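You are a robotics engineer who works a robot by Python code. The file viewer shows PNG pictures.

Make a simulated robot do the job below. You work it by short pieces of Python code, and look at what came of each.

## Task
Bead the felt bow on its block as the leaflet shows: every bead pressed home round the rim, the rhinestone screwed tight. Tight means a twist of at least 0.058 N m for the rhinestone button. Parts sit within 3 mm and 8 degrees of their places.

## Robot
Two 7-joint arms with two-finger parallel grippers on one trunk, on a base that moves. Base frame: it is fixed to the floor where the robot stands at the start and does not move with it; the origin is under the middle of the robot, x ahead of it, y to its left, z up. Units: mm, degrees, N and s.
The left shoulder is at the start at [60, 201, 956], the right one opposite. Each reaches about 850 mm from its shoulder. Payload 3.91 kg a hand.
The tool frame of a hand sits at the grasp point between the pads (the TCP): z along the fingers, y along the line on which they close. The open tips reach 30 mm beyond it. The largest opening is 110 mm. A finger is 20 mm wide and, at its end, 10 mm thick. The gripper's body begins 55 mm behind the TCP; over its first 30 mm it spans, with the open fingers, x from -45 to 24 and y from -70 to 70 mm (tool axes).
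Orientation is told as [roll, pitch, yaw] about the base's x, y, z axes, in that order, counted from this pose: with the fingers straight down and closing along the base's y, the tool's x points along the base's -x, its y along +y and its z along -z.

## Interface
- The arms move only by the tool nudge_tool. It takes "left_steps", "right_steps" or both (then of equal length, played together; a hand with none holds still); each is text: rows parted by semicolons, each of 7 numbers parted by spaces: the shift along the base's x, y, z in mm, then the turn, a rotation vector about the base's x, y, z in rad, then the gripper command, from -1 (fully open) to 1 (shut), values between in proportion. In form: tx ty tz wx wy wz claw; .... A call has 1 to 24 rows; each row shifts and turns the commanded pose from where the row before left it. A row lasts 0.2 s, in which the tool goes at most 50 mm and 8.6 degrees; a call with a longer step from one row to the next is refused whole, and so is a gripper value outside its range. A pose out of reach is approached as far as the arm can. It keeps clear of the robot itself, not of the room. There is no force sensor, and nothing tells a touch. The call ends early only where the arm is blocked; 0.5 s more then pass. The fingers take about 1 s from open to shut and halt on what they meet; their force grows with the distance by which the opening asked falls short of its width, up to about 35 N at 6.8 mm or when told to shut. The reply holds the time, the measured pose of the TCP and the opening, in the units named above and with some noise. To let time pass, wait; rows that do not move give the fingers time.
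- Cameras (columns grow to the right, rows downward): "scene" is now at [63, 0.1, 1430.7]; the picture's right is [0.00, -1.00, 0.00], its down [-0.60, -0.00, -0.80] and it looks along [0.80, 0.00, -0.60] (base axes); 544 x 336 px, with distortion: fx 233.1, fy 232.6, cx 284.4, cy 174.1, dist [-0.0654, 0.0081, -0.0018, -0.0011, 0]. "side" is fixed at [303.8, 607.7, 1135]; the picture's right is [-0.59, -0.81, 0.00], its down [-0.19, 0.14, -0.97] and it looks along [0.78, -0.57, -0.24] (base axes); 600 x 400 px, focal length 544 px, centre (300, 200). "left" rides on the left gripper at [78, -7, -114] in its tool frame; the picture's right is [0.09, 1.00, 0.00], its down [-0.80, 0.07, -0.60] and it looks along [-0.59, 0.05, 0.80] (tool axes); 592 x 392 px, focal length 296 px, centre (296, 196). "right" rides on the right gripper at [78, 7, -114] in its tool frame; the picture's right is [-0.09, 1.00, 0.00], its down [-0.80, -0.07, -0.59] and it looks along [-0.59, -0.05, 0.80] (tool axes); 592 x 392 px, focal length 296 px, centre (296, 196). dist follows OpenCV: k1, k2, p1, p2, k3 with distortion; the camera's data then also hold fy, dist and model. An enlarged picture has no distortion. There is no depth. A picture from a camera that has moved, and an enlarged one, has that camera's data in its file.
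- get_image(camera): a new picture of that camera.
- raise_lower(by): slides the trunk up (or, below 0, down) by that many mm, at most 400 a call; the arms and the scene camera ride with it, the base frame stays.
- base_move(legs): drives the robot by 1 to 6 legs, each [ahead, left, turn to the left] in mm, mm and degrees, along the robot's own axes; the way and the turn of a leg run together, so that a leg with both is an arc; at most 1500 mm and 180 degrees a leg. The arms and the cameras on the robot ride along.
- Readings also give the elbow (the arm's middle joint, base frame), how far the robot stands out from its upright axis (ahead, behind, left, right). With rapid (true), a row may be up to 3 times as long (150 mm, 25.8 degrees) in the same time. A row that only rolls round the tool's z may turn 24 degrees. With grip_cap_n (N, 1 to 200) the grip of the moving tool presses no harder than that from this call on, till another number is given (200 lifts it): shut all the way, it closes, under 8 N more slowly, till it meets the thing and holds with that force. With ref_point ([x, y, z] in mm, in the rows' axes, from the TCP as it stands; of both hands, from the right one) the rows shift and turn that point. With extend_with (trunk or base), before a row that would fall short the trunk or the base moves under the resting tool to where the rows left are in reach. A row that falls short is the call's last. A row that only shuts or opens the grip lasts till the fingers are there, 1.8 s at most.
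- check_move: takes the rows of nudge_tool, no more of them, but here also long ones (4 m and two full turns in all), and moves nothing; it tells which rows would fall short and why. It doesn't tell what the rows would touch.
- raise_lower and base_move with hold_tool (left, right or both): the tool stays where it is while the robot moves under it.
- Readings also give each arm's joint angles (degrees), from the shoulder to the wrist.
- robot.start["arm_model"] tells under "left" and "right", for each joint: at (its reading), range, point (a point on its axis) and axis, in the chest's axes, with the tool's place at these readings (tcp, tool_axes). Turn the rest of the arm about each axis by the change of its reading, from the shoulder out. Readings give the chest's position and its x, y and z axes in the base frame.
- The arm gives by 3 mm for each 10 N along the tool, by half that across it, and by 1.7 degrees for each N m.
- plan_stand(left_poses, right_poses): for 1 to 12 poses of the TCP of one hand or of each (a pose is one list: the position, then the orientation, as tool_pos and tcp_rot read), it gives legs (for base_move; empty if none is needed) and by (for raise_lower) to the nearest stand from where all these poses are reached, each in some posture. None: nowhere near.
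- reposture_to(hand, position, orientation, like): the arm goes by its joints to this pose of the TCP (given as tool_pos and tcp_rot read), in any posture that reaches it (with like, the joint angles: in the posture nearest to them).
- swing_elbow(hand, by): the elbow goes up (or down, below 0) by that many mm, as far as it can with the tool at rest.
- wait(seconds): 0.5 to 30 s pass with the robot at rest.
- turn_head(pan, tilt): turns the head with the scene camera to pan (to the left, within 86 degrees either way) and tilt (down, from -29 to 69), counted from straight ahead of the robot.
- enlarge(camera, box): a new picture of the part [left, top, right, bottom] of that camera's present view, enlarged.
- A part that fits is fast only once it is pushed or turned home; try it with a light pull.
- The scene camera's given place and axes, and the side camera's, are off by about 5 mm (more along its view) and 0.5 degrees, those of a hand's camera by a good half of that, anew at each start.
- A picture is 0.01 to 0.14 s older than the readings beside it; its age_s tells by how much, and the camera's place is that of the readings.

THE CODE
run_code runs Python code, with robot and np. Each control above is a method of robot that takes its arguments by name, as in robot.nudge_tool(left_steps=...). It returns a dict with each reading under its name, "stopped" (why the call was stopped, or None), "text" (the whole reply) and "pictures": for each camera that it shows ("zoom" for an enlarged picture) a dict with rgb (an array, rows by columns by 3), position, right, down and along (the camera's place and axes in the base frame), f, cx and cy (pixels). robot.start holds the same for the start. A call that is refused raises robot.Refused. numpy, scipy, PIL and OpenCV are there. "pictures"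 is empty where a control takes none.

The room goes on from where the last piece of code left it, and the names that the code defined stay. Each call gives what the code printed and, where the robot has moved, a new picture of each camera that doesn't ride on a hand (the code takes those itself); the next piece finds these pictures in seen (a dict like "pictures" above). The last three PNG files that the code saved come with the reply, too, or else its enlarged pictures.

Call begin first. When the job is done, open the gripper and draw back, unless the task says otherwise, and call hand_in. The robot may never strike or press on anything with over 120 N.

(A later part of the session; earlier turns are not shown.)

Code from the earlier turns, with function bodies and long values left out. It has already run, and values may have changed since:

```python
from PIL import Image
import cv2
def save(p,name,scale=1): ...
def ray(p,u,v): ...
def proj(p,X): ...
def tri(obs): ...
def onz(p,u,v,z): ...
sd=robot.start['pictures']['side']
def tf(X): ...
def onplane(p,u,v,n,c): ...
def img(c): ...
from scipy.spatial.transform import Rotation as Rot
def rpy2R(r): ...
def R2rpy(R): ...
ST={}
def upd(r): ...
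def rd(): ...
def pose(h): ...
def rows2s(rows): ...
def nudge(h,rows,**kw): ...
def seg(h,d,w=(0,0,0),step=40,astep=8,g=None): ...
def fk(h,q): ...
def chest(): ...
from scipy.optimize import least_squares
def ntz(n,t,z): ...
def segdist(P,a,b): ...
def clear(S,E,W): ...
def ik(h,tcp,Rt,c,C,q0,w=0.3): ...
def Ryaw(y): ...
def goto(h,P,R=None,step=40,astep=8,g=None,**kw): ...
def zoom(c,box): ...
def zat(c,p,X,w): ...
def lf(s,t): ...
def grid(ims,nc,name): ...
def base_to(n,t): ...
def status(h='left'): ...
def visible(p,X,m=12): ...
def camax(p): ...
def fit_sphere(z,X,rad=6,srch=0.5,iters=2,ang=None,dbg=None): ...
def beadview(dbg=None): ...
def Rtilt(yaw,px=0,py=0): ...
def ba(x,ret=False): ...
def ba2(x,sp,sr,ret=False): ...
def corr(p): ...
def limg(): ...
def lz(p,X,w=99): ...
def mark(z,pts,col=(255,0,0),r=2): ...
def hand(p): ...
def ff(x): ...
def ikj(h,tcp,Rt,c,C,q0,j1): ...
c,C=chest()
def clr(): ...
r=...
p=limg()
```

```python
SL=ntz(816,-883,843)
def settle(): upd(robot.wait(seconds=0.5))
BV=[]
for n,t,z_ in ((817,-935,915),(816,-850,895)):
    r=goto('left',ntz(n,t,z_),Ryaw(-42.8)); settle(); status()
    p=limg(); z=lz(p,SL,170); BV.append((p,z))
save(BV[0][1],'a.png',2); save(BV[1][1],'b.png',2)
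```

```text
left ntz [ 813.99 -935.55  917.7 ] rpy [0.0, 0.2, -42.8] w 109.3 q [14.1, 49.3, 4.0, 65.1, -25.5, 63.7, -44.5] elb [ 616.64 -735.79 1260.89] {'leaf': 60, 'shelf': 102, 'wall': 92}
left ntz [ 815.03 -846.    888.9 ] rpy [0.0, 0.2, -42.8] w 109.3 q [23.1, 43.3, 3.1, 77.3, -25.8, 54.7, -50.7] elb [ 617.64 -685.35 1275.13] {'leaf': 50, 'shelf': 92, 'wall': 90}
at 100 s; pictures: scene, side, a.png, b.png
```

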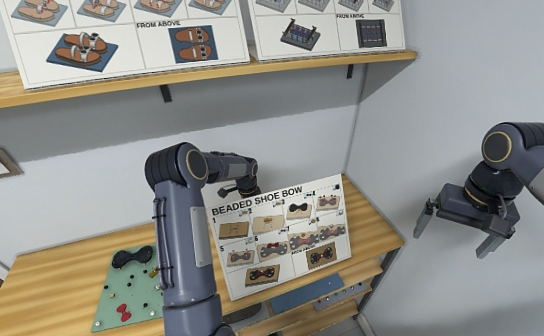

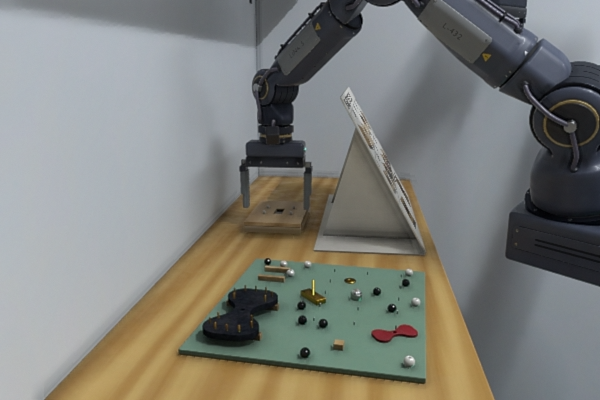

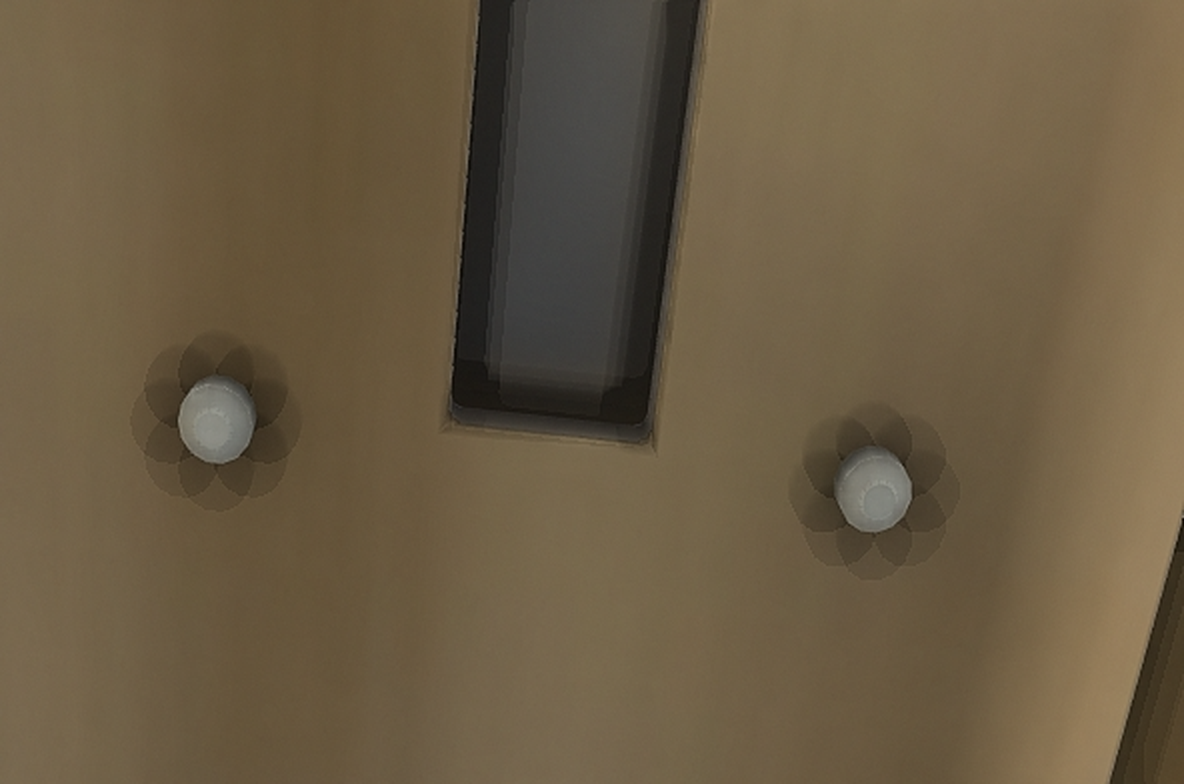

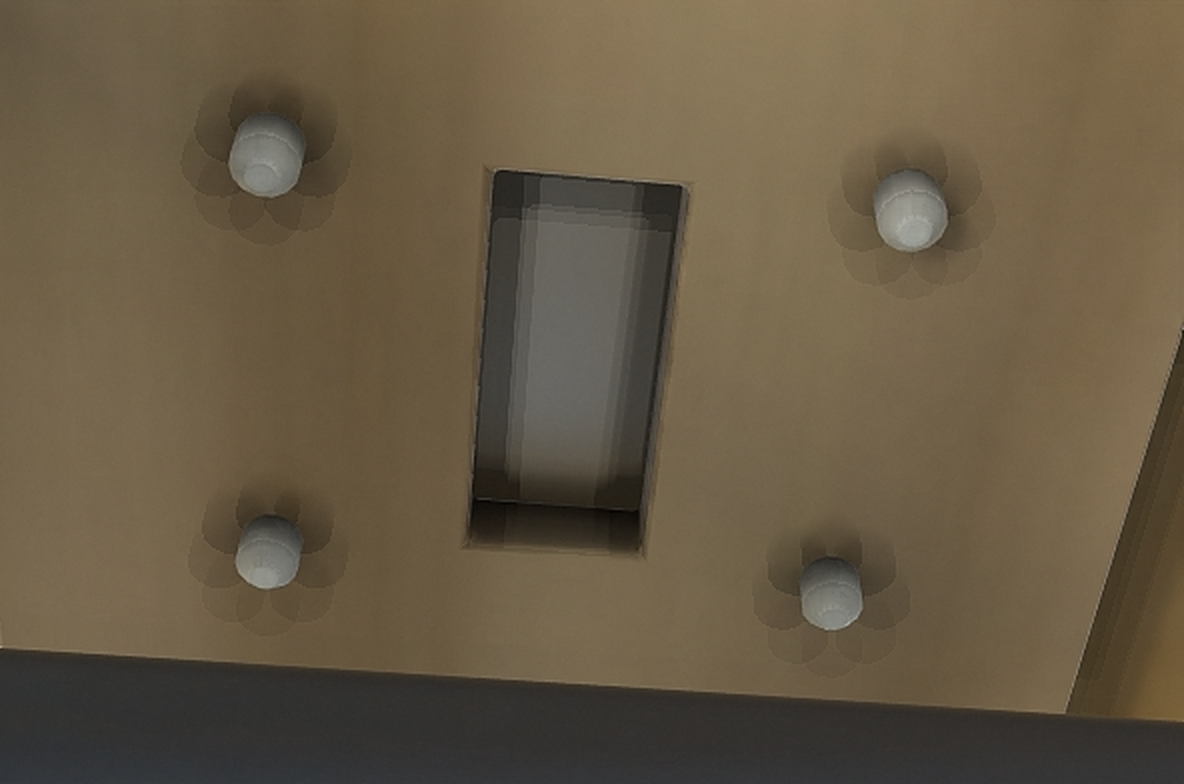

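```python
za,zb=BV[0][1],BV[1][1]
for n,a,b in [('c far -N',(443,432),(463,547)),('c far +N',(657,452),(646,558)),('peg -N',(212,431),(265,574)),('peg +N',(878,499),(833,616))]:
    X,e=tri([(za,a[0]/2,a[1]/2),(zb,b[0]/2,b[1]/2)]); print(n,tf(X),e)
def shift(z0,z1):
    a=cv2.cvtColor(z0['rgb'],cv2.COLOR_RGB2GRAY).astype('float32')[:310]; b=cv2.cvtColor(z1['rgb'],cv2.COLOR_RGB2GRAY).astype('float32')[:310]
    W=np.eye(2,3,dtype='float32'); _,W=cv2.findTransformECC(a,b,W,cv2.MOTION_AFFINE,(3,100,1e-6),None,5); c=np.array([285,180,1.]); return W@c-c[:2]
p=limg(); u,v=proj(p,SL); box=[u-85,v-56,u+85,v+56]; z0=zoom('left',box); sc_=np.linalg.norm(SL-p['position'])/z0['f']; P0=p['position']; T0=pose('left')[0]
for d in ([0,0,0],[.3,0,0],[.3,0,0],[.3,0,0],[.3,0,0],[-.3,0,0],[-.3,0,0],[-.3,0,0],[-.3,0,0],[0,.5,0],[0,.5,0],[0,.5,0],[0,-.5,0],[0,-.5,0],[0,-.5,0]):
    nudge('left',[[*ntz(*d),0,0,0,-1]]); p=limg(); z=zoom('left',box)
    print(d,'cam',tf(p['position']-P0),'tool',tf(pose('left')[0]-T0),'img mm',shift(z0,z)*sc_, ST['time'])
Image.new('RGB',(8,8)).save('a.png')
```

```text
c far -N [ 805.45 -902.23  843.35] [0.29458965278971067, 0.2945896527896696]
c far +N [ 823.53 -902.17  843.24] [0.3428395672227756, 0.34283956722295217]
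peg -N [ 786.84 -902.69  848.83] [0.22919746587689552, 0.22919746587668216]
peg +N [ 841.7  -902.78  849.43] [0.3283478532365153, 0.3283478532364048]
[0, 0, 0] cam [ 0.07 -0.07  0.  ] tool [0.  0.  0.1] img mm [-0.04 -0.08] 100.1
[0.3, 0, 0] cam [ 1.77  0.   -0.3 ] tool [ 2.14 -1.43  0.4 ] img mm [-1.04 -0.47] 100.6
[0.3, 0, 0] cam [ 1.62  0.01 -0.3 ] tool [ 2.14 -1.43  0.3 ] img mm [-0.99 -0.46] 100.9
[0.3, 0, 0] cam [ 1.63  0.01 -0.3 ] tool [ 2.14 -1.43  0.3 ] img mm [-1.   -0.45] 101.2
[0.3, 0, 0] cam [ 1.63  0.01 -0.3 ] tool [ 2.14 -1.43  0.4 ] img mm [-1.   -0.47] 101.5
[-0.3, 0, 0] cam [ 2.29 -1.02  1.81] tool [ 1.74 -0.85  1.7 ] img mm [-1.02 -0.97] 101.9
[-0.3, 0, 0] cam [1.53 1.15 0.5 ] tool [ 2.33 -0.16  1.2 ] img mm [-0.12 -0.76] 102.4
[-0.3, 0, 0] cam [3.73 1.27 1.1 ] tool [ 0.36 -1.57  1.7 ] img mm [-0.62  0.12] 102.8
[-0.3, 0, 0] cam [3.73 1.27 1.1 ] tool [ 0.36 -1.57  1.8 ] img mm [-0.63  0.05] 103.1
[0, 0.5, 0] cam [3.65 1.2  1.1 ] tool [ 0.36 -1.57  1.8 ] img mm [-0.61  0.04] 103.4
[0, 0.5, 0] cam [2.5  2.45 1.  ] tool [ 1.48 -0.13  1.7 ] img mm [-1.03  0.87] 104.0
[0, 0.5, 0] cam [2.5  2.45 1.  ] tool [ 1.55 -0.06  1.8 ] img mm [-1.1   0.85] 104.3
[0, -0.5, 0] cam [ 1.65  0.71 -0.3 ] tool [1.25 1.16 1.8 ] img mm [0.17 0.35] 104.7
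[0, -0.5, 0] cam [ 1.65  0.71 -0.3 ] tool [1.32 1.22 1.8 ] img mm [0.13 0.4 ] 105.0
[0, -0.5, 0] cam [ 0.78 -0.24  0.6 ] tool [-0.05 -1.27  2.8 ] img mm [ 0.58 -0.31] 105.5
at 106 s; pictures: scene, side, a.png
```

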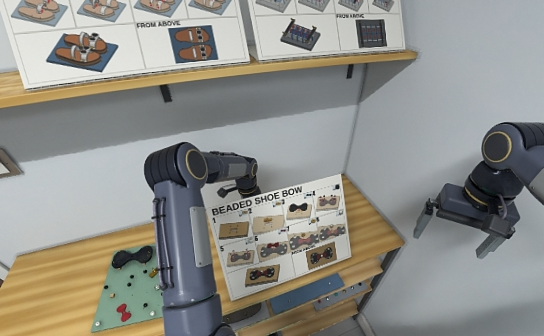

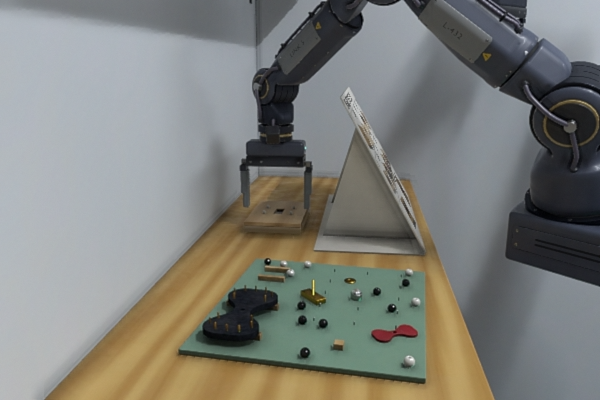

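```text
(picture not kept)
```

```python
def disp(z0,z1,X):
    a=cv2.cvtColor(z0['rgb'],cv2.COLOR_RGB2GRAY).astype('float32')[:305]; b=cv2.cvtColor(z1['rgb'],cv2.COLOR_RGB2GRAY).astype('float32')[:305]
    W=np.eye(2,3,dtype='float32'); _,W=cv2.findTransformECC(a,b,W,cv2.MOTION_AFFINE,(3,200,1e-7),None,5)
    c=proj(z0,X); c1=W@np.r_[c,1]; s=np.hypot(W[0,0],W[1,0]); Xc=camax(z0).T@(X-z0['position'])
    Z=Xc[2]/s; X1=np.array([(c1[0]-z0['cx'])/z0['f']*Z,(c1[1]-z0['cy'])/z0['f']*Z,Z])
    return -tf(camax(z0)@(X1-Xc))
z0=zoom('left',box); cum=np.zeros(3)
for d in ([0,0,0],[0,0,0],[0,0,0],[.3,0,0],[.3,0,0],[.3,0,0],[.3,0,0],[-.3,0,0],[-.3,0,0],[0,.3,0],[0,.3,0],[0,.3,0],[0,-.3,0],[0,-.3,0],[0,0,0]):
    nudge('left',[[0,0,6,0,0,0,-1],[*ntz(d[0],d[1],0),0,0,0,-1],[0,0,-6,0,0,0,-1]]); cum+=d; a=disp(z0,zoom('left',box),SL); t1=ST['time']; settle()
    print(cum,'img',a,'later',disp(z0,zoom('left',box),SL),t1, 'chest',ST['chest position'])
Image.new('RGB',(8,8)).save('a.png')
```

```text
[0. 0. 0.] img [ 0.53 -0.47 -0.55] later [ 0.59 -0.48 -0.3 ] 106.6 chest [659.0, -389.7, 1075.3]
[0. 0. 0.] img [ 0.82 -0.9  -0.02] later [ 0.98 -0.85  0.12] 108.1 chest [659.0, -389.7, 1075.3]
[0. 0. 0.] img [1.45 0.18 1.35] later [1.3  0.1  1.09] 109.6 chest [659.0, -389.7, 1075.3]
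[0.3 0.  0. ] img [ 1.45 -0.04  1.33] later [1.53 0.05 1.58] 111.0 chest [659.0, -389.7, 1075.3]
[0.6 0.  0. ] img [ 1.47 -0.44 -0.83] later [ 1.46 -0.67 -0.53] 112.7 chest [659.0, -389.7, 1075.3]
[0.9 0.  0. ] img [ 3.27 -1.11  0.17] later [ 3.33 -0.96  0.46] 114.1 chest [659.0, -389.7, 1075.3]
[1.2 0.  0. ] img [2.71 0.49 0.37] later [ 2.51 -0.    0.28] 115.7 chest [659.0, -389.7, 1075.3]
[0.9 0.  0. ] img [ 2.29 -1.19 -0.35] later [ 2.44 -1.12 -0.01] 117.1 chest [659.0, -389.7, 1075.3]
[0.6 0.  0. ] img [ 2.62  0.4  -0.11] later [2.74 0.35 0.41] 118.6 chest [659.0, -389.7, 1075.3]
[0.6 0.3 0. ] img [ 1.38 -0.19  0.09] later [ 1.5  -0.14  0.24] 120.1 chest [659.0, -389.7, 1075.3]
[0.6 0.6 0. ] img [ 2.04  0.99 -0.51] later [ 2.01  0.92 -0.31] 121.6 chest [659.0, -389.7, 1075.3]
[0.6 0.9 0. ] img [1.01 0.64 0.56] later [1.06 0.81 0.68] 123.1 chest [659.0, -389.7, 1075.3]
[0.6 0.6 0. ] img [ 1.15  0.69 -0.05] later [1.17 0.65 0.03] 124.6 chest [659.0, -389.7, 1075.3]
[0.6 0.3 0. ] img [ 1.79 -0.82  0.54] later [ 1.89 -0.65  0.86] 126.0 chest [659.0, -389.7, 1075.3]
[0.6 0.3 0. ] img [ 1.1  -0.25  1.19] later [ 1.11 -0.26  1.27] 127.5 chest [659.0, -389.7, 1075.3]
at 128 s; pictures: scene, side, a.png
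```

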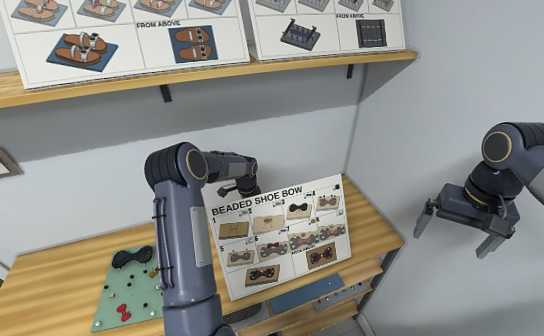

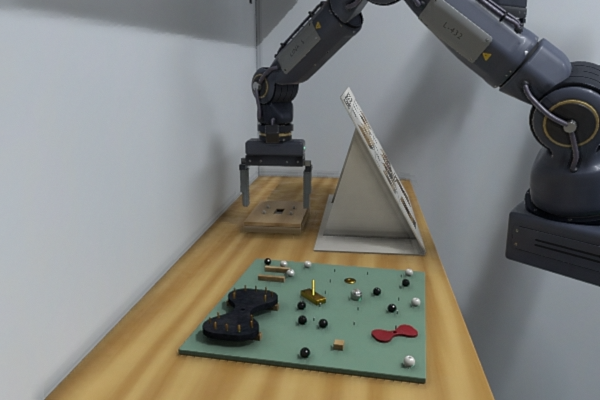

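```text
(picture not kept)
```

```python
def run(steps):
    z0=zoom('left',box); cum=np.zeros(3)
    for d in steps:
        t0=ST['time']; nudge('left',[[*ntz(*d),0,0,0,-1]]); cum+=d; a=disp(z0,zoom('left',box),SL)
        print(cum,'img',a,'err',a-cum,'dt',round(ST['time']-t0,2),ST['left_tool_pos'])
    print()
run([[-.1,0,0]]*10); run([[.4,0,0]]*10); run([[-1,0,0]]*4+[[0,0,1]]*5); run([[0,0,-.45]]*8)
Image.new('RGB',(8,8)).save('a.png')
```

```text
[-0.1  0.   0. ] img [ 0.03 -0.    0.1 ] err [ 0.13 -0.    0.1 ] dt 0.2 [1175.3, 23.0, 893.5]
[-0.2  0.   0. ] img [ 0.03 -0.02 -0.9 ] err [ 0.23 -0.02 -0.9 ] dt 0.6 [1176.8, 24.3, 891.0]
[-0.3  0.   0. ] img [ 0.09  0.09 -0.98] err [ 0.39  0.09 -0.98] dt 0.3 [1176.8, 24.4, 890.9]
[-0.4  0.   0. ] img [ 0.52  1.14 -0.94] err [ 0.92  1.14 -0.94] dt 0.5 [1175.4, 24.7, 890.5]
[-0.5  0.   0. ] img [ 0.25  0.27 -0.84] err [ 0.75  0.27 -0.84] dt 0.4 [1176.1, 23.5, 891.2]
[-0.6  0.   0. ] img [ 0.21  0.19 -0.93] err [ 0.81  0.19 -0.93] dt 0.3 [1176.1, 23.5, 891.1]
[-0.7  0.   0. ] img [ 0.19  0.17 -0.97] err [ 0.89  0.17 -0.97] dt 0.3 [1176.1, 23.4, 891.1]
[-0.8  0.   0. ] img [ 0.2   0.21 -0.97] err [ 1.    0.21 -0.97] dt 0.3 [1176.1, 23.5, 891.1]
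[-0.9  0.   0. ] img [ 0.2   0.19 -0.94] err [ 1.1   0.19 -0.94] dt 0.3 [1176.1, 23.5, 891.1]
[-1.  0.  0.] img [-1.06 -0.34 -0.86] err [-0.06 -0.34 -0.86] dt 0.4 [1175.6, 23.2, 892.1]

[0.4 0.  0. ] img [0.03 0.05 0.06] err [-0.37  0.05  0.06] dt 0.3 [1175.5, 23.2, 892.1]
[0.8 0.  0. ] img [ 0.39  0.98 -0.94] err [-0.41  0.98 -0.94] dt 0.4 [1175.6, 25.4, 889.3]
[1.2 0.  0. ] img [ 0.45  1.04 -1.06] err [-0.75  1.04 -1.06] dt 0.3 [1175.6, 25.4, 889.2]
[1.6 0.  0. ] img [ 1.36  0.76 -1.03] err [-0.24  0.76 -1.03] dt 0.4 [1176.0, 24.5, 890.2]
[2. 0. 0.] img [2.56 0.51 0.1 ] err [0.56 0.51 0.1 ] dt 0.5 [1177.0, 24.1, 890.9]
[2.4 0.  0. ] img [ 2.39  0.33 -0.03] err [-0.01  0.33 -0.03] dt 0.3 [1177.0, 23.9, 890.8]
[2.8 0.  0. ] img [3.96 1.03 0.09] err [1.16 1.03 0.09] dt 0.4 [1176.3, 27.8, 892.1]
[3.2 0.  0. ] img [ 3.74  0.94 -1.08] err [ 0.54  0.94 -1.08] dt 0.5 [1178.0, 26.5, 890.4]
[3.6 0.  0. ] img [ 4.03  1.23 -0.07] err [ 0.43  1.23 -0.07] dt 0.5 [1177.8, 26.6, 891.4]
[4. 0. 0.] img [ 4.05  1.09 -0.01] err [ 0.05  1.09 -0.01] dt 0.3 [1177.8, 26.5, 891.4]

[-1.  0.  0.] img [-0.81  0.44 -0.9 ] err [ 0.19  0.44 -0.9 ] dt 0.7 [1176.4, 26.9, 892.4]
[-2.  0.  0.] img [-2.1  -0.26 -0.73] err [-0.1  -0.26 -0.73] dt 0.3 [1175.0, 24.5, 891.0]
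[-3.  0.  0.] img [-2.83  0.3   0.63] err [0.17 0.3  0.63] dt 0.5 [1175.5, 23.8, 891.4]
[-4.  0.  0.] img [-4.12 -0.43 -0.39] err [-0.12 -0.43 -0.39] dt 0.5 [1174.6, 22.6, 890.6]
[-4.  0.  1.] img [-3.13 -0.63  0.67] err [ 0.87 -0.63 -0.33] dt 0.5 [1176.9, 24.0, 892.0]
[-4.  0.  2.] img [-4.06 -0.29  1.82] err [-0.06 -0.29 -0.18] dt 0.5 [1174.0, 22.4, 892.7]
[-4.  0.  3.] img [-4.03 -0.3   1.84] err [-0.03 -0.3  -1.16] dt 0.3 [1174.0, 22.4, 892.7]
[-4.  0.  4.] img [-4.27 -1.06  3.45] err [-0.27 -1.06 -0.55] dt 0.6 [1175.5, 22.0, 894.3]
[-4.  0.  5.] img [-4.05 -0.94  4.6 ] err [-0.05 -0.94 -0.4 ] dt 0.5 [1174.3, 22.0, 895.2]

[ 0.    0.   -0.45] img [-0.06 -0.16  0.18] err [-0.06 -0.16  0.63] dt 0.3 [1174.4, 21.9, 895.3]
[ 0.   0.  -0.9] img [-0.2  -0.19 -0.81] err [-0.2  -0.19  0.09] dt 0.4 [1175.4, 22.2, 895.7]
[ 0.    0.   -1.35] img [-0.16  0.89 -1.36] err [-0.16  0.89 -0.01] dt 0.7 [1175.2, 22.6, 895.0]
[ 0.   0.  -1.8] img [-0.31  0.48 -1.35] err [-0.31  0.48  0.45] dt 0.2 [1175.4, 22.3, 895.0]
[ 0.    0.   -2.25] img [-0.43  0.4  -2.38] err [-0.43  0.4  -0.13] dt 0.4 [1174.4, 22.2, 893.1]
[ 0.   0.  -2.7] img [-0.29  0.57 -2.46] err [-0.29  0.57  0.24] dt 0.3 [1174.3, 22.3, 893.1]
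[ 0.    0.   -3.15] img [-0.28  0.55 -2.38] err [-0.28  0.55  0.77] dt 0.3 [1174.3, 22.3, 893.2]
[ 0.   0.  -3.6] img [-0.32  0.45 -3.33] err [-0.32  0.45  0.27] dt 0.4 [1174.4, 23.2, 892.9]
at 143 s; pictures: scene, side, a.png
```

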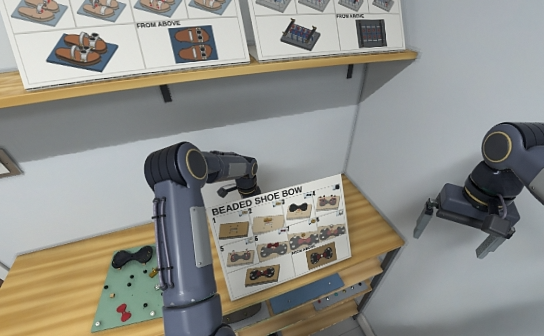

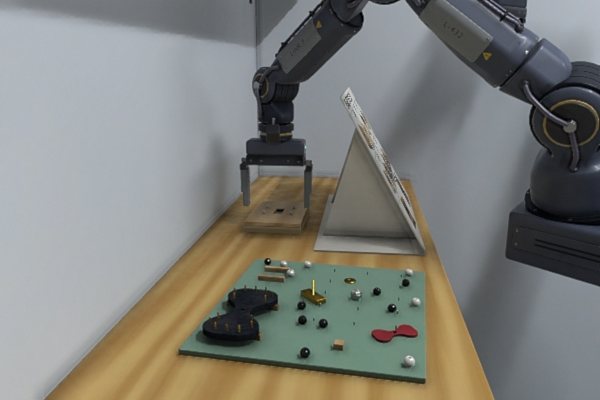

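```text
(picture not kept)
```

```python
cs=np.array([tf(onz(zb,u/2,v/2,843.3)) for u,v in [(484,165),(694,183),(646,558),(463,547)]]); print(cs,cs.mean(0))
print([tf(onz(zb,u/2,v/2,849.1)) for u,v in [(261,178),(914,234),(833,616),(265,574)]])
# commanded pose tracking
Ps=[];Rs=[]
for i in range(6):
    nudge('left',[[0,0,4,0,0,0,-1]]); p=limg(); h=hand(p); Ps+= [pose('left')[0]-[0,0,4*(i+1)],h[0]-[0,0,4*(i+1)]]; Rs+=[pose('left')[1],h[1]]
print(np.mean(Ps[::2],0),np.std(Ps[::2],0),np.mean(Ps[1::2],0),np.std(Ps[1::2],0)); print([R2rpy(R) for R in Rs])
CMD={'P':np.mean(Ps,0)+[0,0,24],'R':Rot.from_matrix(np.array(Rs)).mean().as_matrix()}
def path(wps,step=40,astep=8,g=None,**kw):
    rows=[]; P,R=CMD['P'].copy(),CMD['R'].copy()
    for wp in wps:
        P1=np.array(wp[0],float); R1=R if len(wp)<2 or wp[1] is None else wp[1]
        rows+=seg('left',P1-P,Rot.from_matrix(R1@R.T).as_rotvec(),wp[2] if len(wp)>2 else step,astep,g); P,R=P1,R1
    r=nudge('left',rows,**kw); CMD['P'],CMD['R']=P,R
    e=pose('left')[0]-P
    if r.get('stopped') or np.linalg.norm(e)>6: print('!! off by',tf(e),r.get('stopped'))
    if r.get('stopped'): raise RuntimeError('stopped: '+r['text'])
    cl=clr()
    if min(cl.values())<20: print('!! clearance',cl)
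    return r
def mv(P,R=None,step=40,**kw): return path([(P,R)],step=step,**kw)
def rel(dn=0,dt=0,dz=0,step=40,**kw): return mv(CMD['P']+ntz(dn,dt,dz),step=step,**kw)
def grip(w,**kw):
    g=1. if w<=0 else 1-2*w/110.
    return nudge('left',[[0,0,0,0,0,0,g]],**kw)
YB=-42.8
path([(ntz(815,-850,945),Ryaw(YB)),(ntz(815,-620,945),)]); status()
mv(ntz(705,-490,930),Ryaw(-15)); settle(); status()
p=limg(); save(p,'a.png',2); CL=ntz(707,-490,834); z=lz(p,CL,130); save(z,'b.png',2); CV=[z]
```

```text
[[ 805.1  -859.82  843.3 ]
 [ 823.27 -859.96  843.3 ]
 [ 823.18 -902.1   843.3 ]
 [ 805.16 -902.27  843.3 ]] [ 814.18 -881.04  843.3 ]
[array([ 786.87, -859.49,  849.1 ]), array([ 841.86, -860.  ,  849.1 ]), array([ 841.44, -903.03,  849.1 ]), array([ 786.65, -902.46,  849.1 ])]
[1174.97   23.35  892.15] [0.26 0.9  0.31] [1175.4    21.95  892.01] [0.42 0.73 0.61]
[array([  0.1,   0.2, -42.8]), array([ -0.02,   0.01, -42.65]), array([  0.1,   0.2, -42.8]), array([  0.03,  -0.05, -42.71]), array([  0. ,   0.2, -42.8]), array([  0.03,  -0.12, -42.75]), array([  0. ,   0.2, -42.8]), array([ -0.06,  -0.06, -42.63]), array([  0.1,   0.2, -42.8]), array([  0.02,   0.06, -42.68]), array([  0.1,   0.1, -42.8]), array([  0.06,  -0.09, -42.72])]
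left ntz [ 816.93 -623.17  942.  ] rpy [-0.1, -0.1, -42.7] w 109.3 q [46.8, 25.6, 2.0, 85.8, -18.1, 55.3, -80.5] elb [ 563.79 -579.02 1325.04] {'leaf': 106, 'shelf': 84, 'wall': 88}
left ntz [ 710.48 -489.38  930.4 ] rpy [0.2, -0.1, -14.9] w 109.3 q [62.0, 13.7, -6.4, 103.9, -8.3, 43.9, -79.1] elb [ 501.31 -551.61 1359.51] {'leaf': 164, 'shelf': 129, 'wall': 196}
at 150 s; pictures: scene, side, a.png, b.png
```

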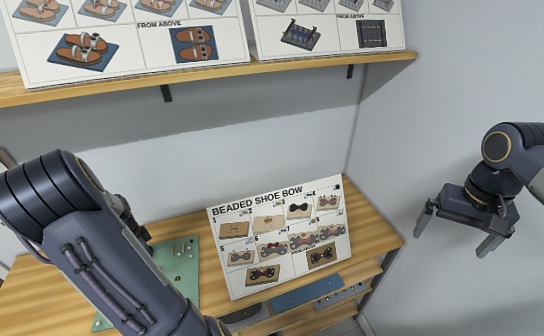

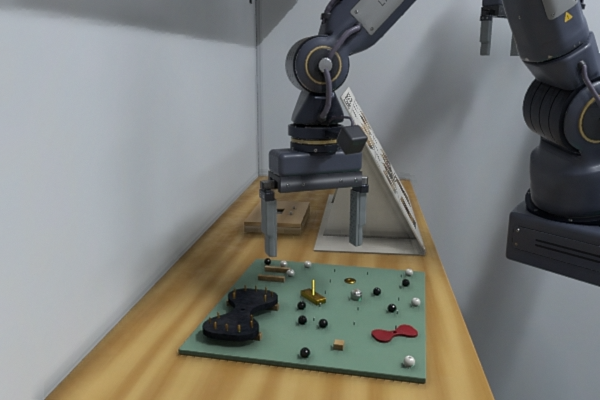

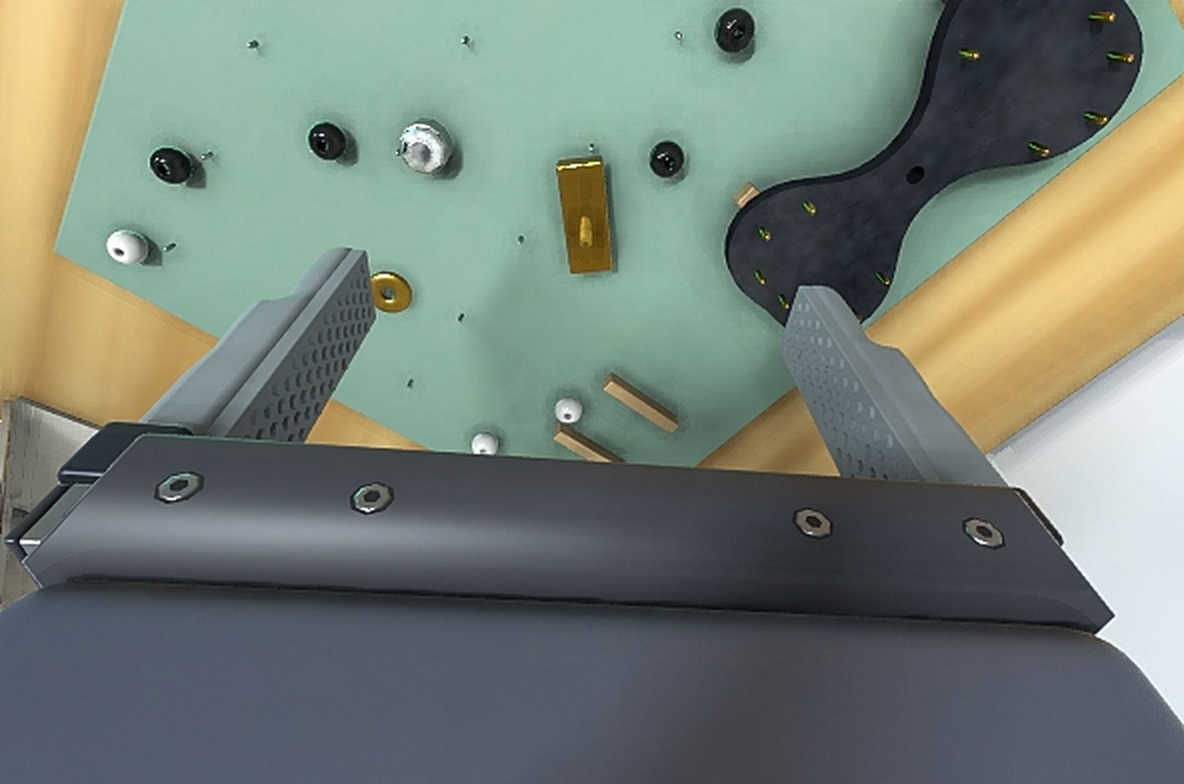

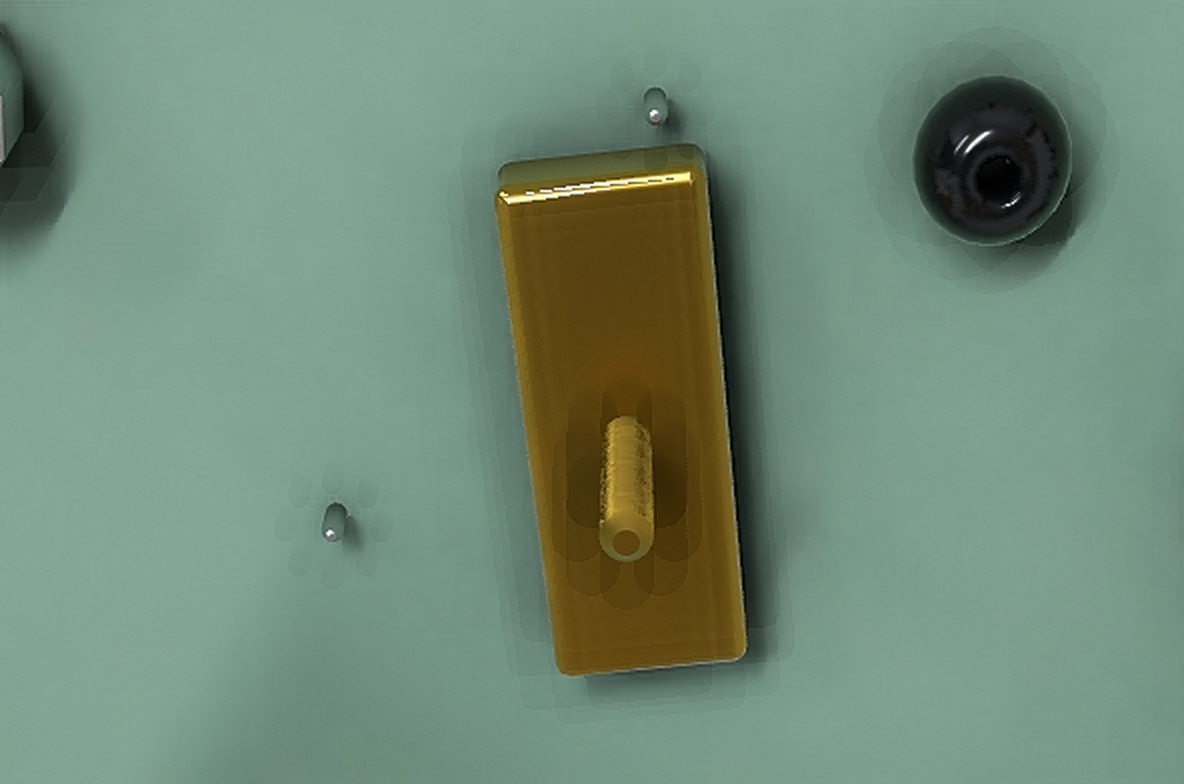

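```python
def sync(k=1.0):
    p=limg(); m=(pose('left')[0]+hand(p)[0])/2; CMD['P']=CMD['P']+k*(m-CMD['P']); return p
sync()
def fwd(y): return np.array([np.cos(np.radians(y)),np.sin(np.radians(y)),0])
mv(ntz(707,-490,900)-40*fwd(-8),Ryaw(-8)); settle(); status(); p=sync(0.7); z=lz(p,CL+[0,0,8],99); CV.append(z); save(z,'a.png',2)
```

```text
left ntz [ 680.49 -457.72  898.9 ] rpy [-0.1, 0.1, -8.3] w 109.3 q [67.4, 16.0, -8.5, 107.1, -4.5, 37.8, -81.6] elb [ 509.47 -541.05 1350.95] {'leaf': 185, 'shelf': 147, 'wall': 224}
at 152 s; pictures: scene, side, a.png
```

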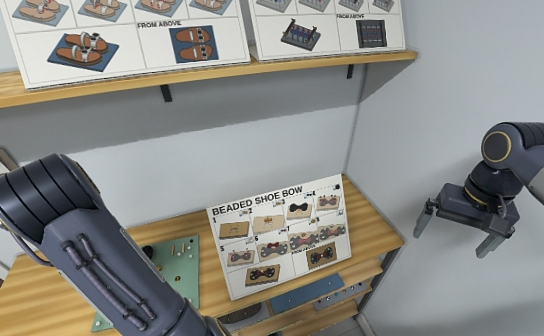

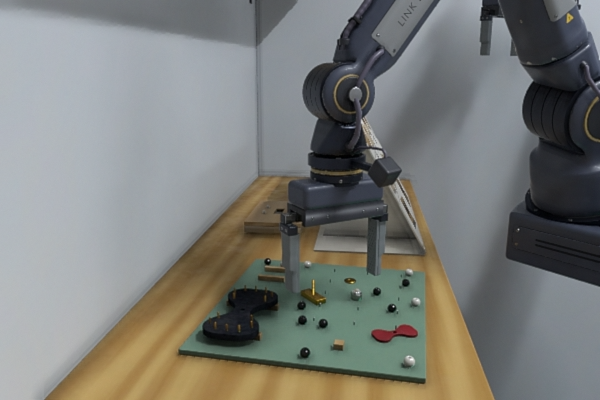

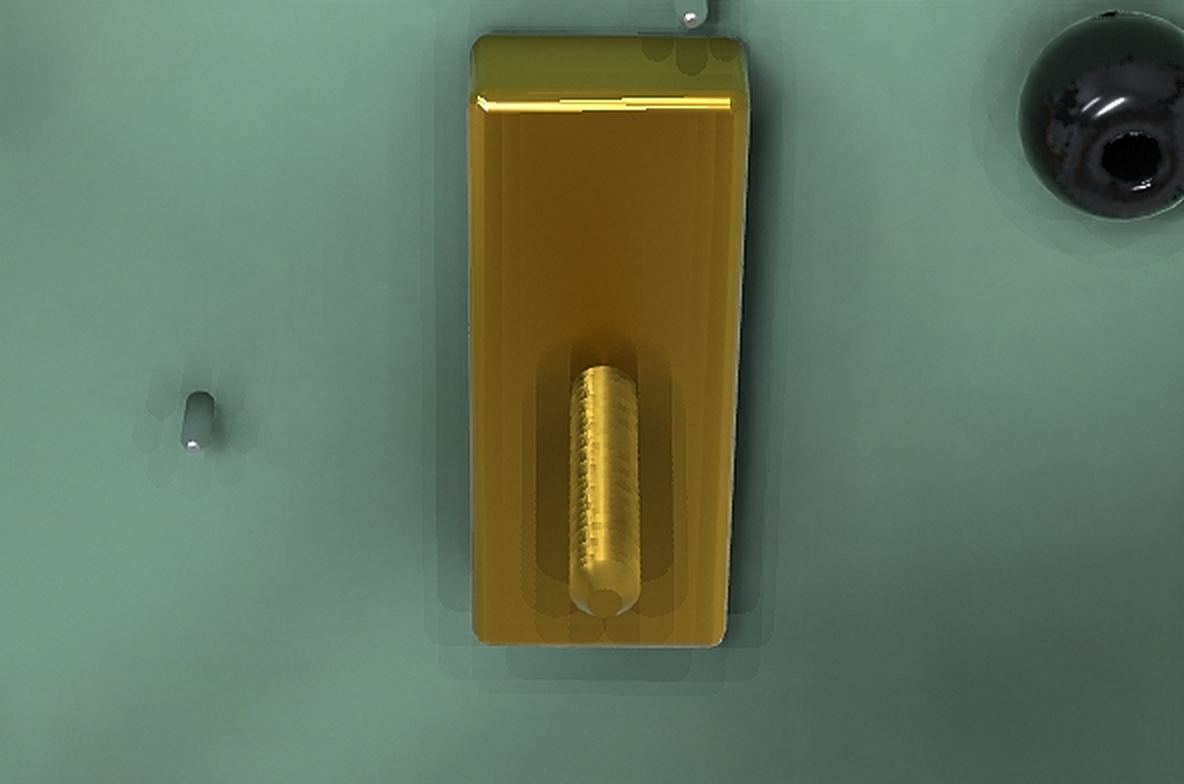

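```python
pr_=[((495,192),(469,97)),((708,170),(750,98)),((748,657),(726,647)),((560,677),(473,644)),((499,164),(473,35)),((703,143),(745,39)),((626,542),(605,603)),((331,536),(193,446)),((336,513),(201,404))]
Xs=[]
for a,b in pr_:
    X,e=tri([(CV[0],a[0]/2,a[1]/2),(CV[1],b[0]/2,b[1]/2)]); Xs.append(X); print(tf(X),round(e[0],2))
def clipm(x):
    c=x[:3]; f=fwd(x[3]); l=np.array([-f[1],f[0],0]); L,W,H,S=x[4:8]; u=np.array([0,0,1.])
    return [c-f*L/2-l*W/2+u*H,c-f*L/2+l*W/2+u*H,c+f*L/2+l*W/2+u*H,c+f*L/2-l*W/2+u*H,c-f*L/2-l*W/2,c-f*L/2+l*W/2,c+u*S]
def f(x):
    M=clipm(x); return np.r_[np.concatenate([proj(CV[0],m+x[8:11])-np.array(a)/2 for m,(a,b) in zip(M,pr_)]),np.concatenate([proj(CV[1],m)-np.array(b)/2 for m,(a,b) in zip(M,pr_)]),x[8:11]*1.0]
s4=least_squares(f,np.r_[CL[:2],826,-4,40,16,8,30,0,0,0]); print(tf(s4.x[:3]),s4.x[3:],s4.fun)
```

```text
[ 691.72 -480.89  837.27] 0.61
[ 704.12 -471.21  836.49] 0.66
[ 728.34 -501.25  837.28] 0.59
[ 716.47 -511.52  836.57] 0.66
[ 691.68 -480.79  830.34] 0.61
[ 703.82 -471.07  830.27] 0.59
[ 709.92 -491.08  858.1 ] 0.54
[ 695.02 -512.14  833.93] 0.56
[ 694.92 -511.83  829.89] 0.54
[ 709.71 -491.64  830.06] [-3.81 38.99 15.66  7.02 27.8  -0.17  1.19 -0.05] [-0.05 -0.14 -0.96 -0.31 -0.01  0.34 -0.58 -0.59 -0.17  0.47  0.48  0.05  1.04  0.22 -0.02 -0.48 -0.04  0.7  -0.35 -0.04  0.42  0.2  -0.29  0.02
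  0.28 -0.31  0.14 -0.11 -0.17  1.19 -0.05]
at 152 s; pictures: none, as the robot has not moved
```

```python
ZM=826.5; TIP=np.array([0.25,0.29,30.7])
def f2(x):
    xx=np.r_[x[:2],ZM,x[2:]]; return f(xx)
s4=least_squares(f2,np.r_[CL[:2],-4,40,16,8,30,0,0,0]); print(tf(np.r_[s4.x[:2],ZM]),s4.x[2:])
CL=np.r_[s4.x[:2]+s4.x[7:9]/2,ZM]; yc=s4.x[2]
def tcp_for(X,R,off=TIP): return np.array(X)-R@off
grip(20); R=Ryaw(yc)
mv(tcp_for(CL+[0,0,40],R),R); sync(0.5); mv(tcp_for(CL+[0,0,18],R),R,step=15); settle(); status()
p=limg(); z=lz(p,CL+[0,0,12],130); Ph,Rh=hand(p)
Image.fromarray(mark(z,[Ph+Rh@(TIP-[0,0,k]) for k in (0,5,10,-5,-11)])).resize((1184,784),Image.LANCZOS).save('a.png')
save(zat('side',sd,CL+[0,0,15],100),'b.png',1)
```

```text
[ 711.2  -493.42  826.5 ] [-3.81 39.74 15.96  7.17 28.36 -1.06  1.06 -0.52]
left ntz [ 711.66 -493.74  876.  ] rpy [0.0, -0.2, -3.8] w 19.9 q [60.7, 21.2, -9.0, 104.8, -6.3, 35.6, -69.3] elb [ 537.81 -547.23 1334.68] {'leaf': 149, 'shelf': 134, 'wall': 194}
at 155 s; pictures: scene, side, a.png, b.png
```

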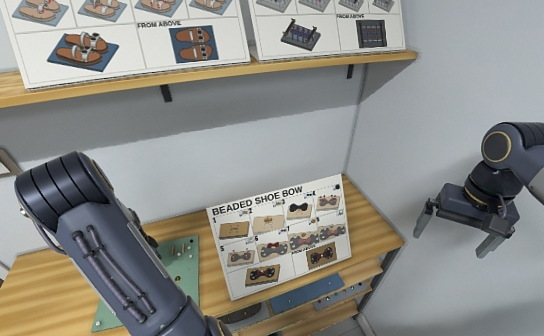

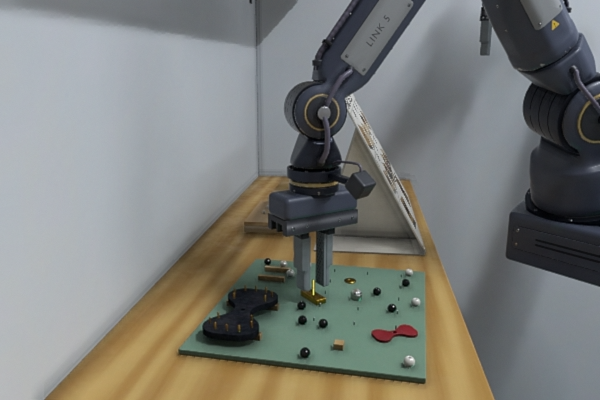

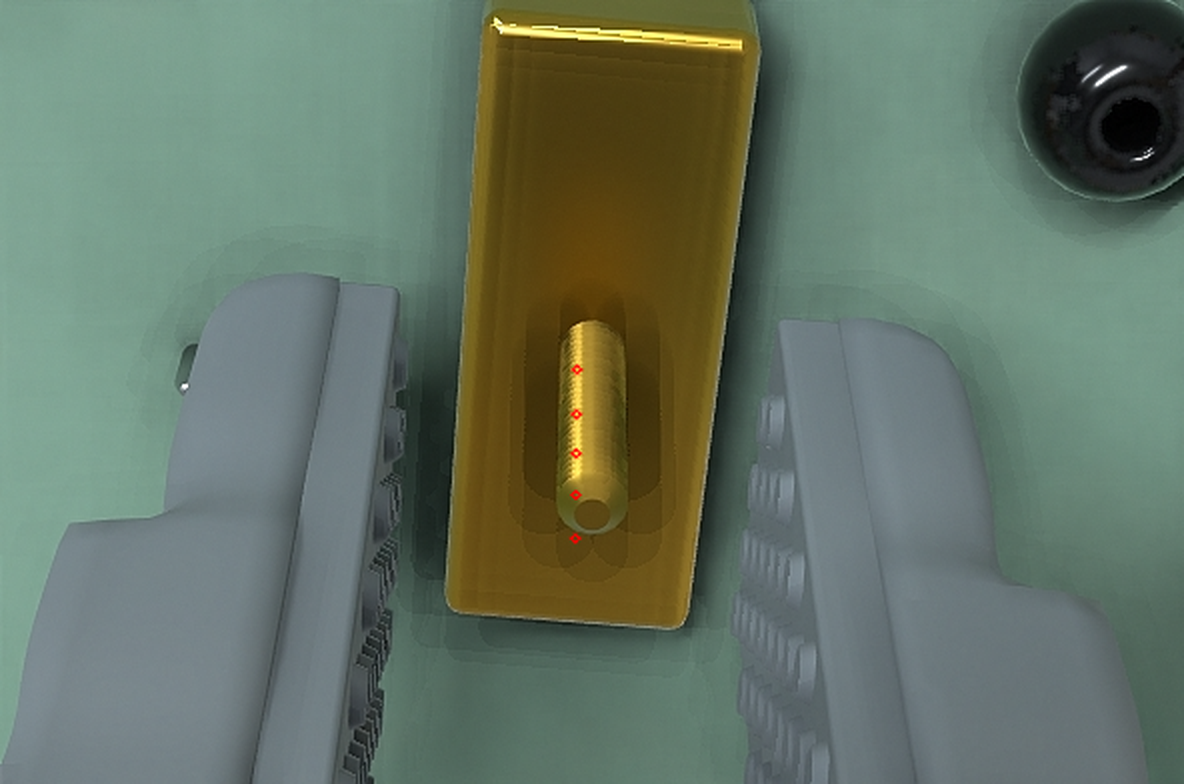

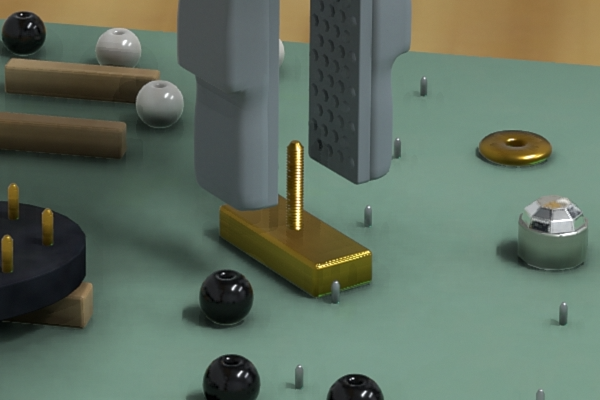

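```python
def relt(dx=0,dy=0,dz=0,step=40,**kw):
    R=CMD['R']; return mv(CMD['P']+R[:,0]*dx+R[:,1]*dy+np.array([0,0,dz]),step=step,**kw)
relt(0,1.0,-8,step=5); r=grip(0,grip_cap_n=30); print(ST['left_width'])
rel(dz=12,step=6); rel(dz=40); settle(); status()
p=limg(); Ph,Rh=hand(p); z=lz(p,Ph+Rh@(TIP+[0,0,3]),150); save(z,'a.png',2); zclip=z; hclip=(Ph,Rh)
save(zat('side',sd,Ph-[0,0,30],100),'b.png',1)
```

```text
2.3
left ntz [ 710.44 -490.51  919.9 ] rpy [-0.3, 0.0, -3.7] w 2.3 q [59.7, 15.3, -9.3, 104.0, -7.0, 42.6, -69.0] elb [ 510.15 -553.37 1355.08] {'leaf': 161, 'shelf': 130, 'wall': 195}
at 159 s; pictures: scene, side, a.png, b.png
```

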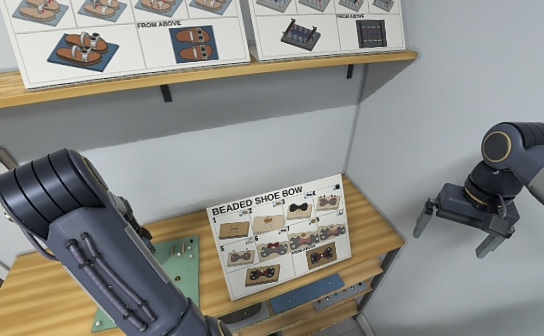

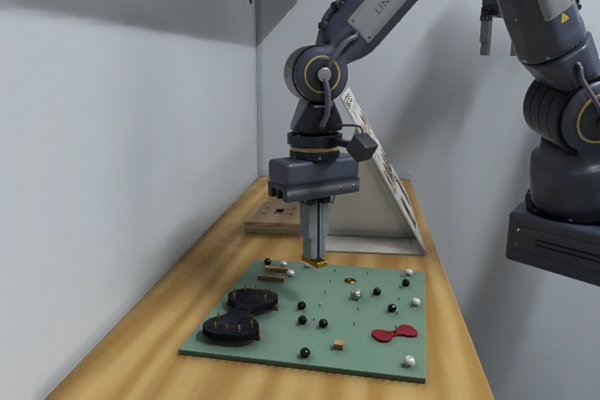

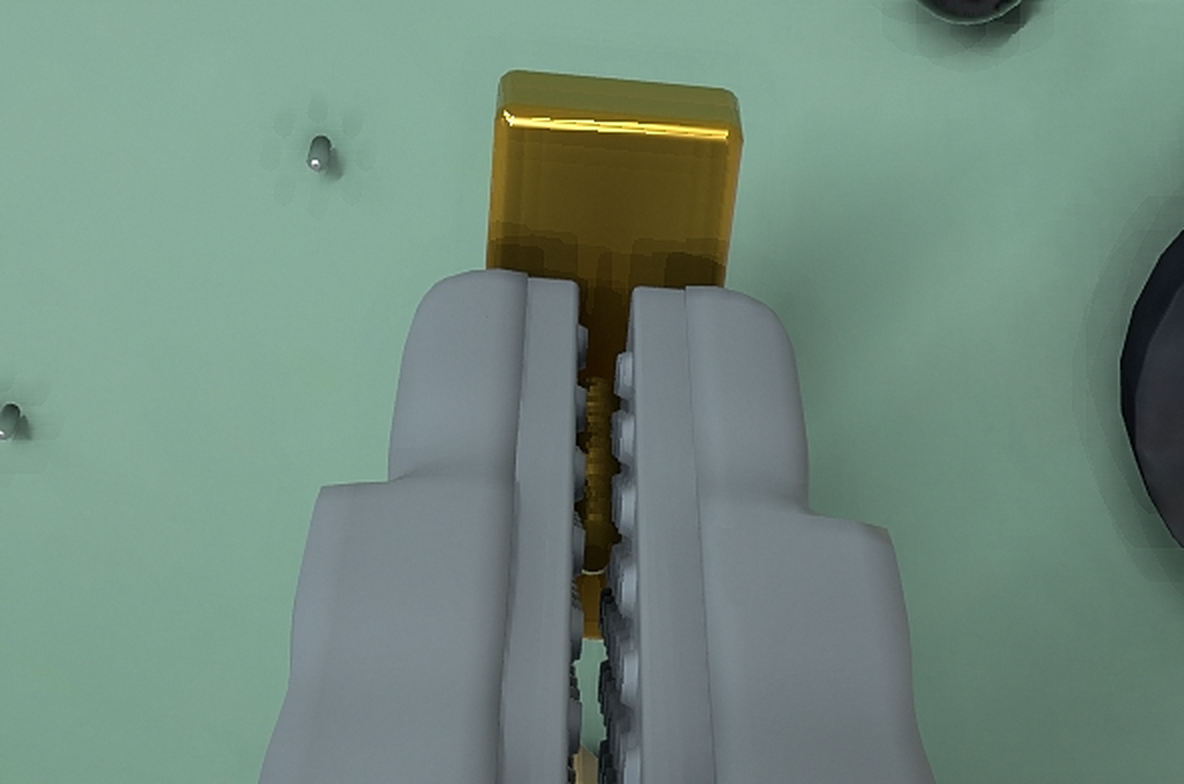

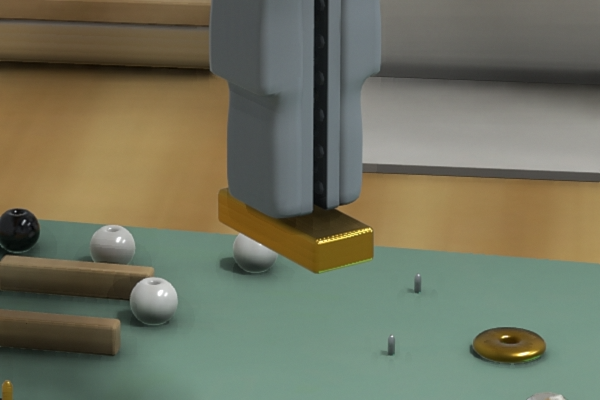

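```python
def f(x):
    Ph,Rh=hclip; c=x[:3]; Rz=Rot.from_euler('z',x[3],degrees=True).as_matrix()
    def P(a,b,h): return Ph+Rh@(c+Rz@np.array([a,b,-h]))
    r=[]
    for m,uv in [(P(19.9,-8,7.1),(495,110)),(P(19.9,8,7.1),(743,133)),(P(19.9,-8,0),(501,68)),(P(19.9,8,0),(740,90))]: r+=list(proj(zclip,m)-np.array(uv)/2)
    r.append(proj(zclip,P(-19.9,0,7.1))[1]-638/2)
    for b,uv in [(-8,(486,266)),(8,(725,287))]:
        a0,a1=proj(zclip,P(19.9,b,7.1)),proj(zclip,P(0,b,7.1)); d=(a1-a0)/np.linalg.norm(a1-a0); q=np.array(uv)/2-a0; r.append(d[0]*q[1]-d[1]*q[0])
    r.append(2*(c[1]-TIP[1]))
    return r
s5=least_squares(f,[0,0,41,0]); print(s5.x,s5.fun); HC=s5.x[:3].copy()
BC=ntz(814.2,-881.15,843.3); BY=-42.8-0.3
def blk(a,b,h,C=None,y=None):
    C=BC if C is None else C; y=BY if y is None else y; f=fwd(y); return C+a*f+b*np.array([-f[1],f[0],0])+np.array([0,0,h])
PEG=[(-21.5,-27.45),(-21.5,27.45),(21.5,27.45),(21.5,-27.45)]
def see_block(p,dbg=None):
    obs=[]
    for a,b in PEG:
        X=blk(a,b,2.9)
        if not visible(p,X,6): continue
        z=lz(p,X); I=z['rgb'].astype(float); m=(I[...,2]/(I[...,0]+1)>0.8).astype('uint8')
        m=cv2.morphologyEx(m,cv2.MORPH_OPEN,np.ones((5,5))); n,lab,st,ce=cv2.connectedComponentsWithStats(m); uv=proj(z,X); rp=2.8*z['f']/((X-z['position'])@z['along'])
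        c=[(np.linalg.norm(ce[i]-uv),i) for i in range(1,n) if 0.8<st[i,4]/(np.pi*rp*rp)<1.8]
        if not c or min(c)[0]>3*rp: continue
        i=min(c)[1]; obs.append((z,a,b,ce[i]+0.5))
        if dbg is not None:
            J=z['rgb'].copy(); cv2.drawContours(J,cv2.findContours((lab==i).astype('uint8'),0,1)[0],-1,(255,0,0),1); u,v=np.clip(ce[i].astype(int),80,[512,312]); dbg.append(J[v-80:v+80,u-80:u+80])
    s=least_squares(lambda x:np.concatenate([proj(z,blk(a,b,2.9,x[:3],x[3]))-uv for z,a,b,uv in obs]),np.r_[BC,BY])
    return s.x[:3],s.x[3],len(obs),np.std(s.fun)
R=Ryaw(BY)
path([(ntz(815,-620,940),R),(tcp_for(BC+[0,0,50],R,HC),)]); sync(); status()
mv(tcp_for(BC+[0,0,14],R,HC),step=15); settle(); p=sync(0.5); dbg=[]; C,y,n,e=see_block(p,dbg); print(tf(C),y,n,e); grid(dbg,4,'b.png')
Ph,Rh=hand(p); print('held rel block',tf(Ph+Rh@HC-C),R2rpy(Rh)); save(lz(p,BC+[0,0,6],200),'a.png',2)
```

```text
[-0.22  0.28 40.98  0.13] [ 0.44 -0.59  0.73 -0.95 -0.49  0.85 -0.29  0.71  0.1  -0.06 -0.37 -0.02]
left ntz [ 814.82 -879.04  934.6 ] rpy [0.0, 0.0, -42.9] w 2.3 q [18.7, 41.8, 3.8, 72.9, -24.8, 61.8, -49.0] elb [ 605.26 -696.28 1288.68] {'leaf': 75, 'shelf': 90, 'wall': 92}
[ 815.25 -880.65  842.81] -43.30176966851679 3 1.0297669153664826
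held rel block [-3.66 -1.62 13.45] [  0.02  -0.25 -42.92]
at 163 s; pictures: scene, side, b.png, a.png
```

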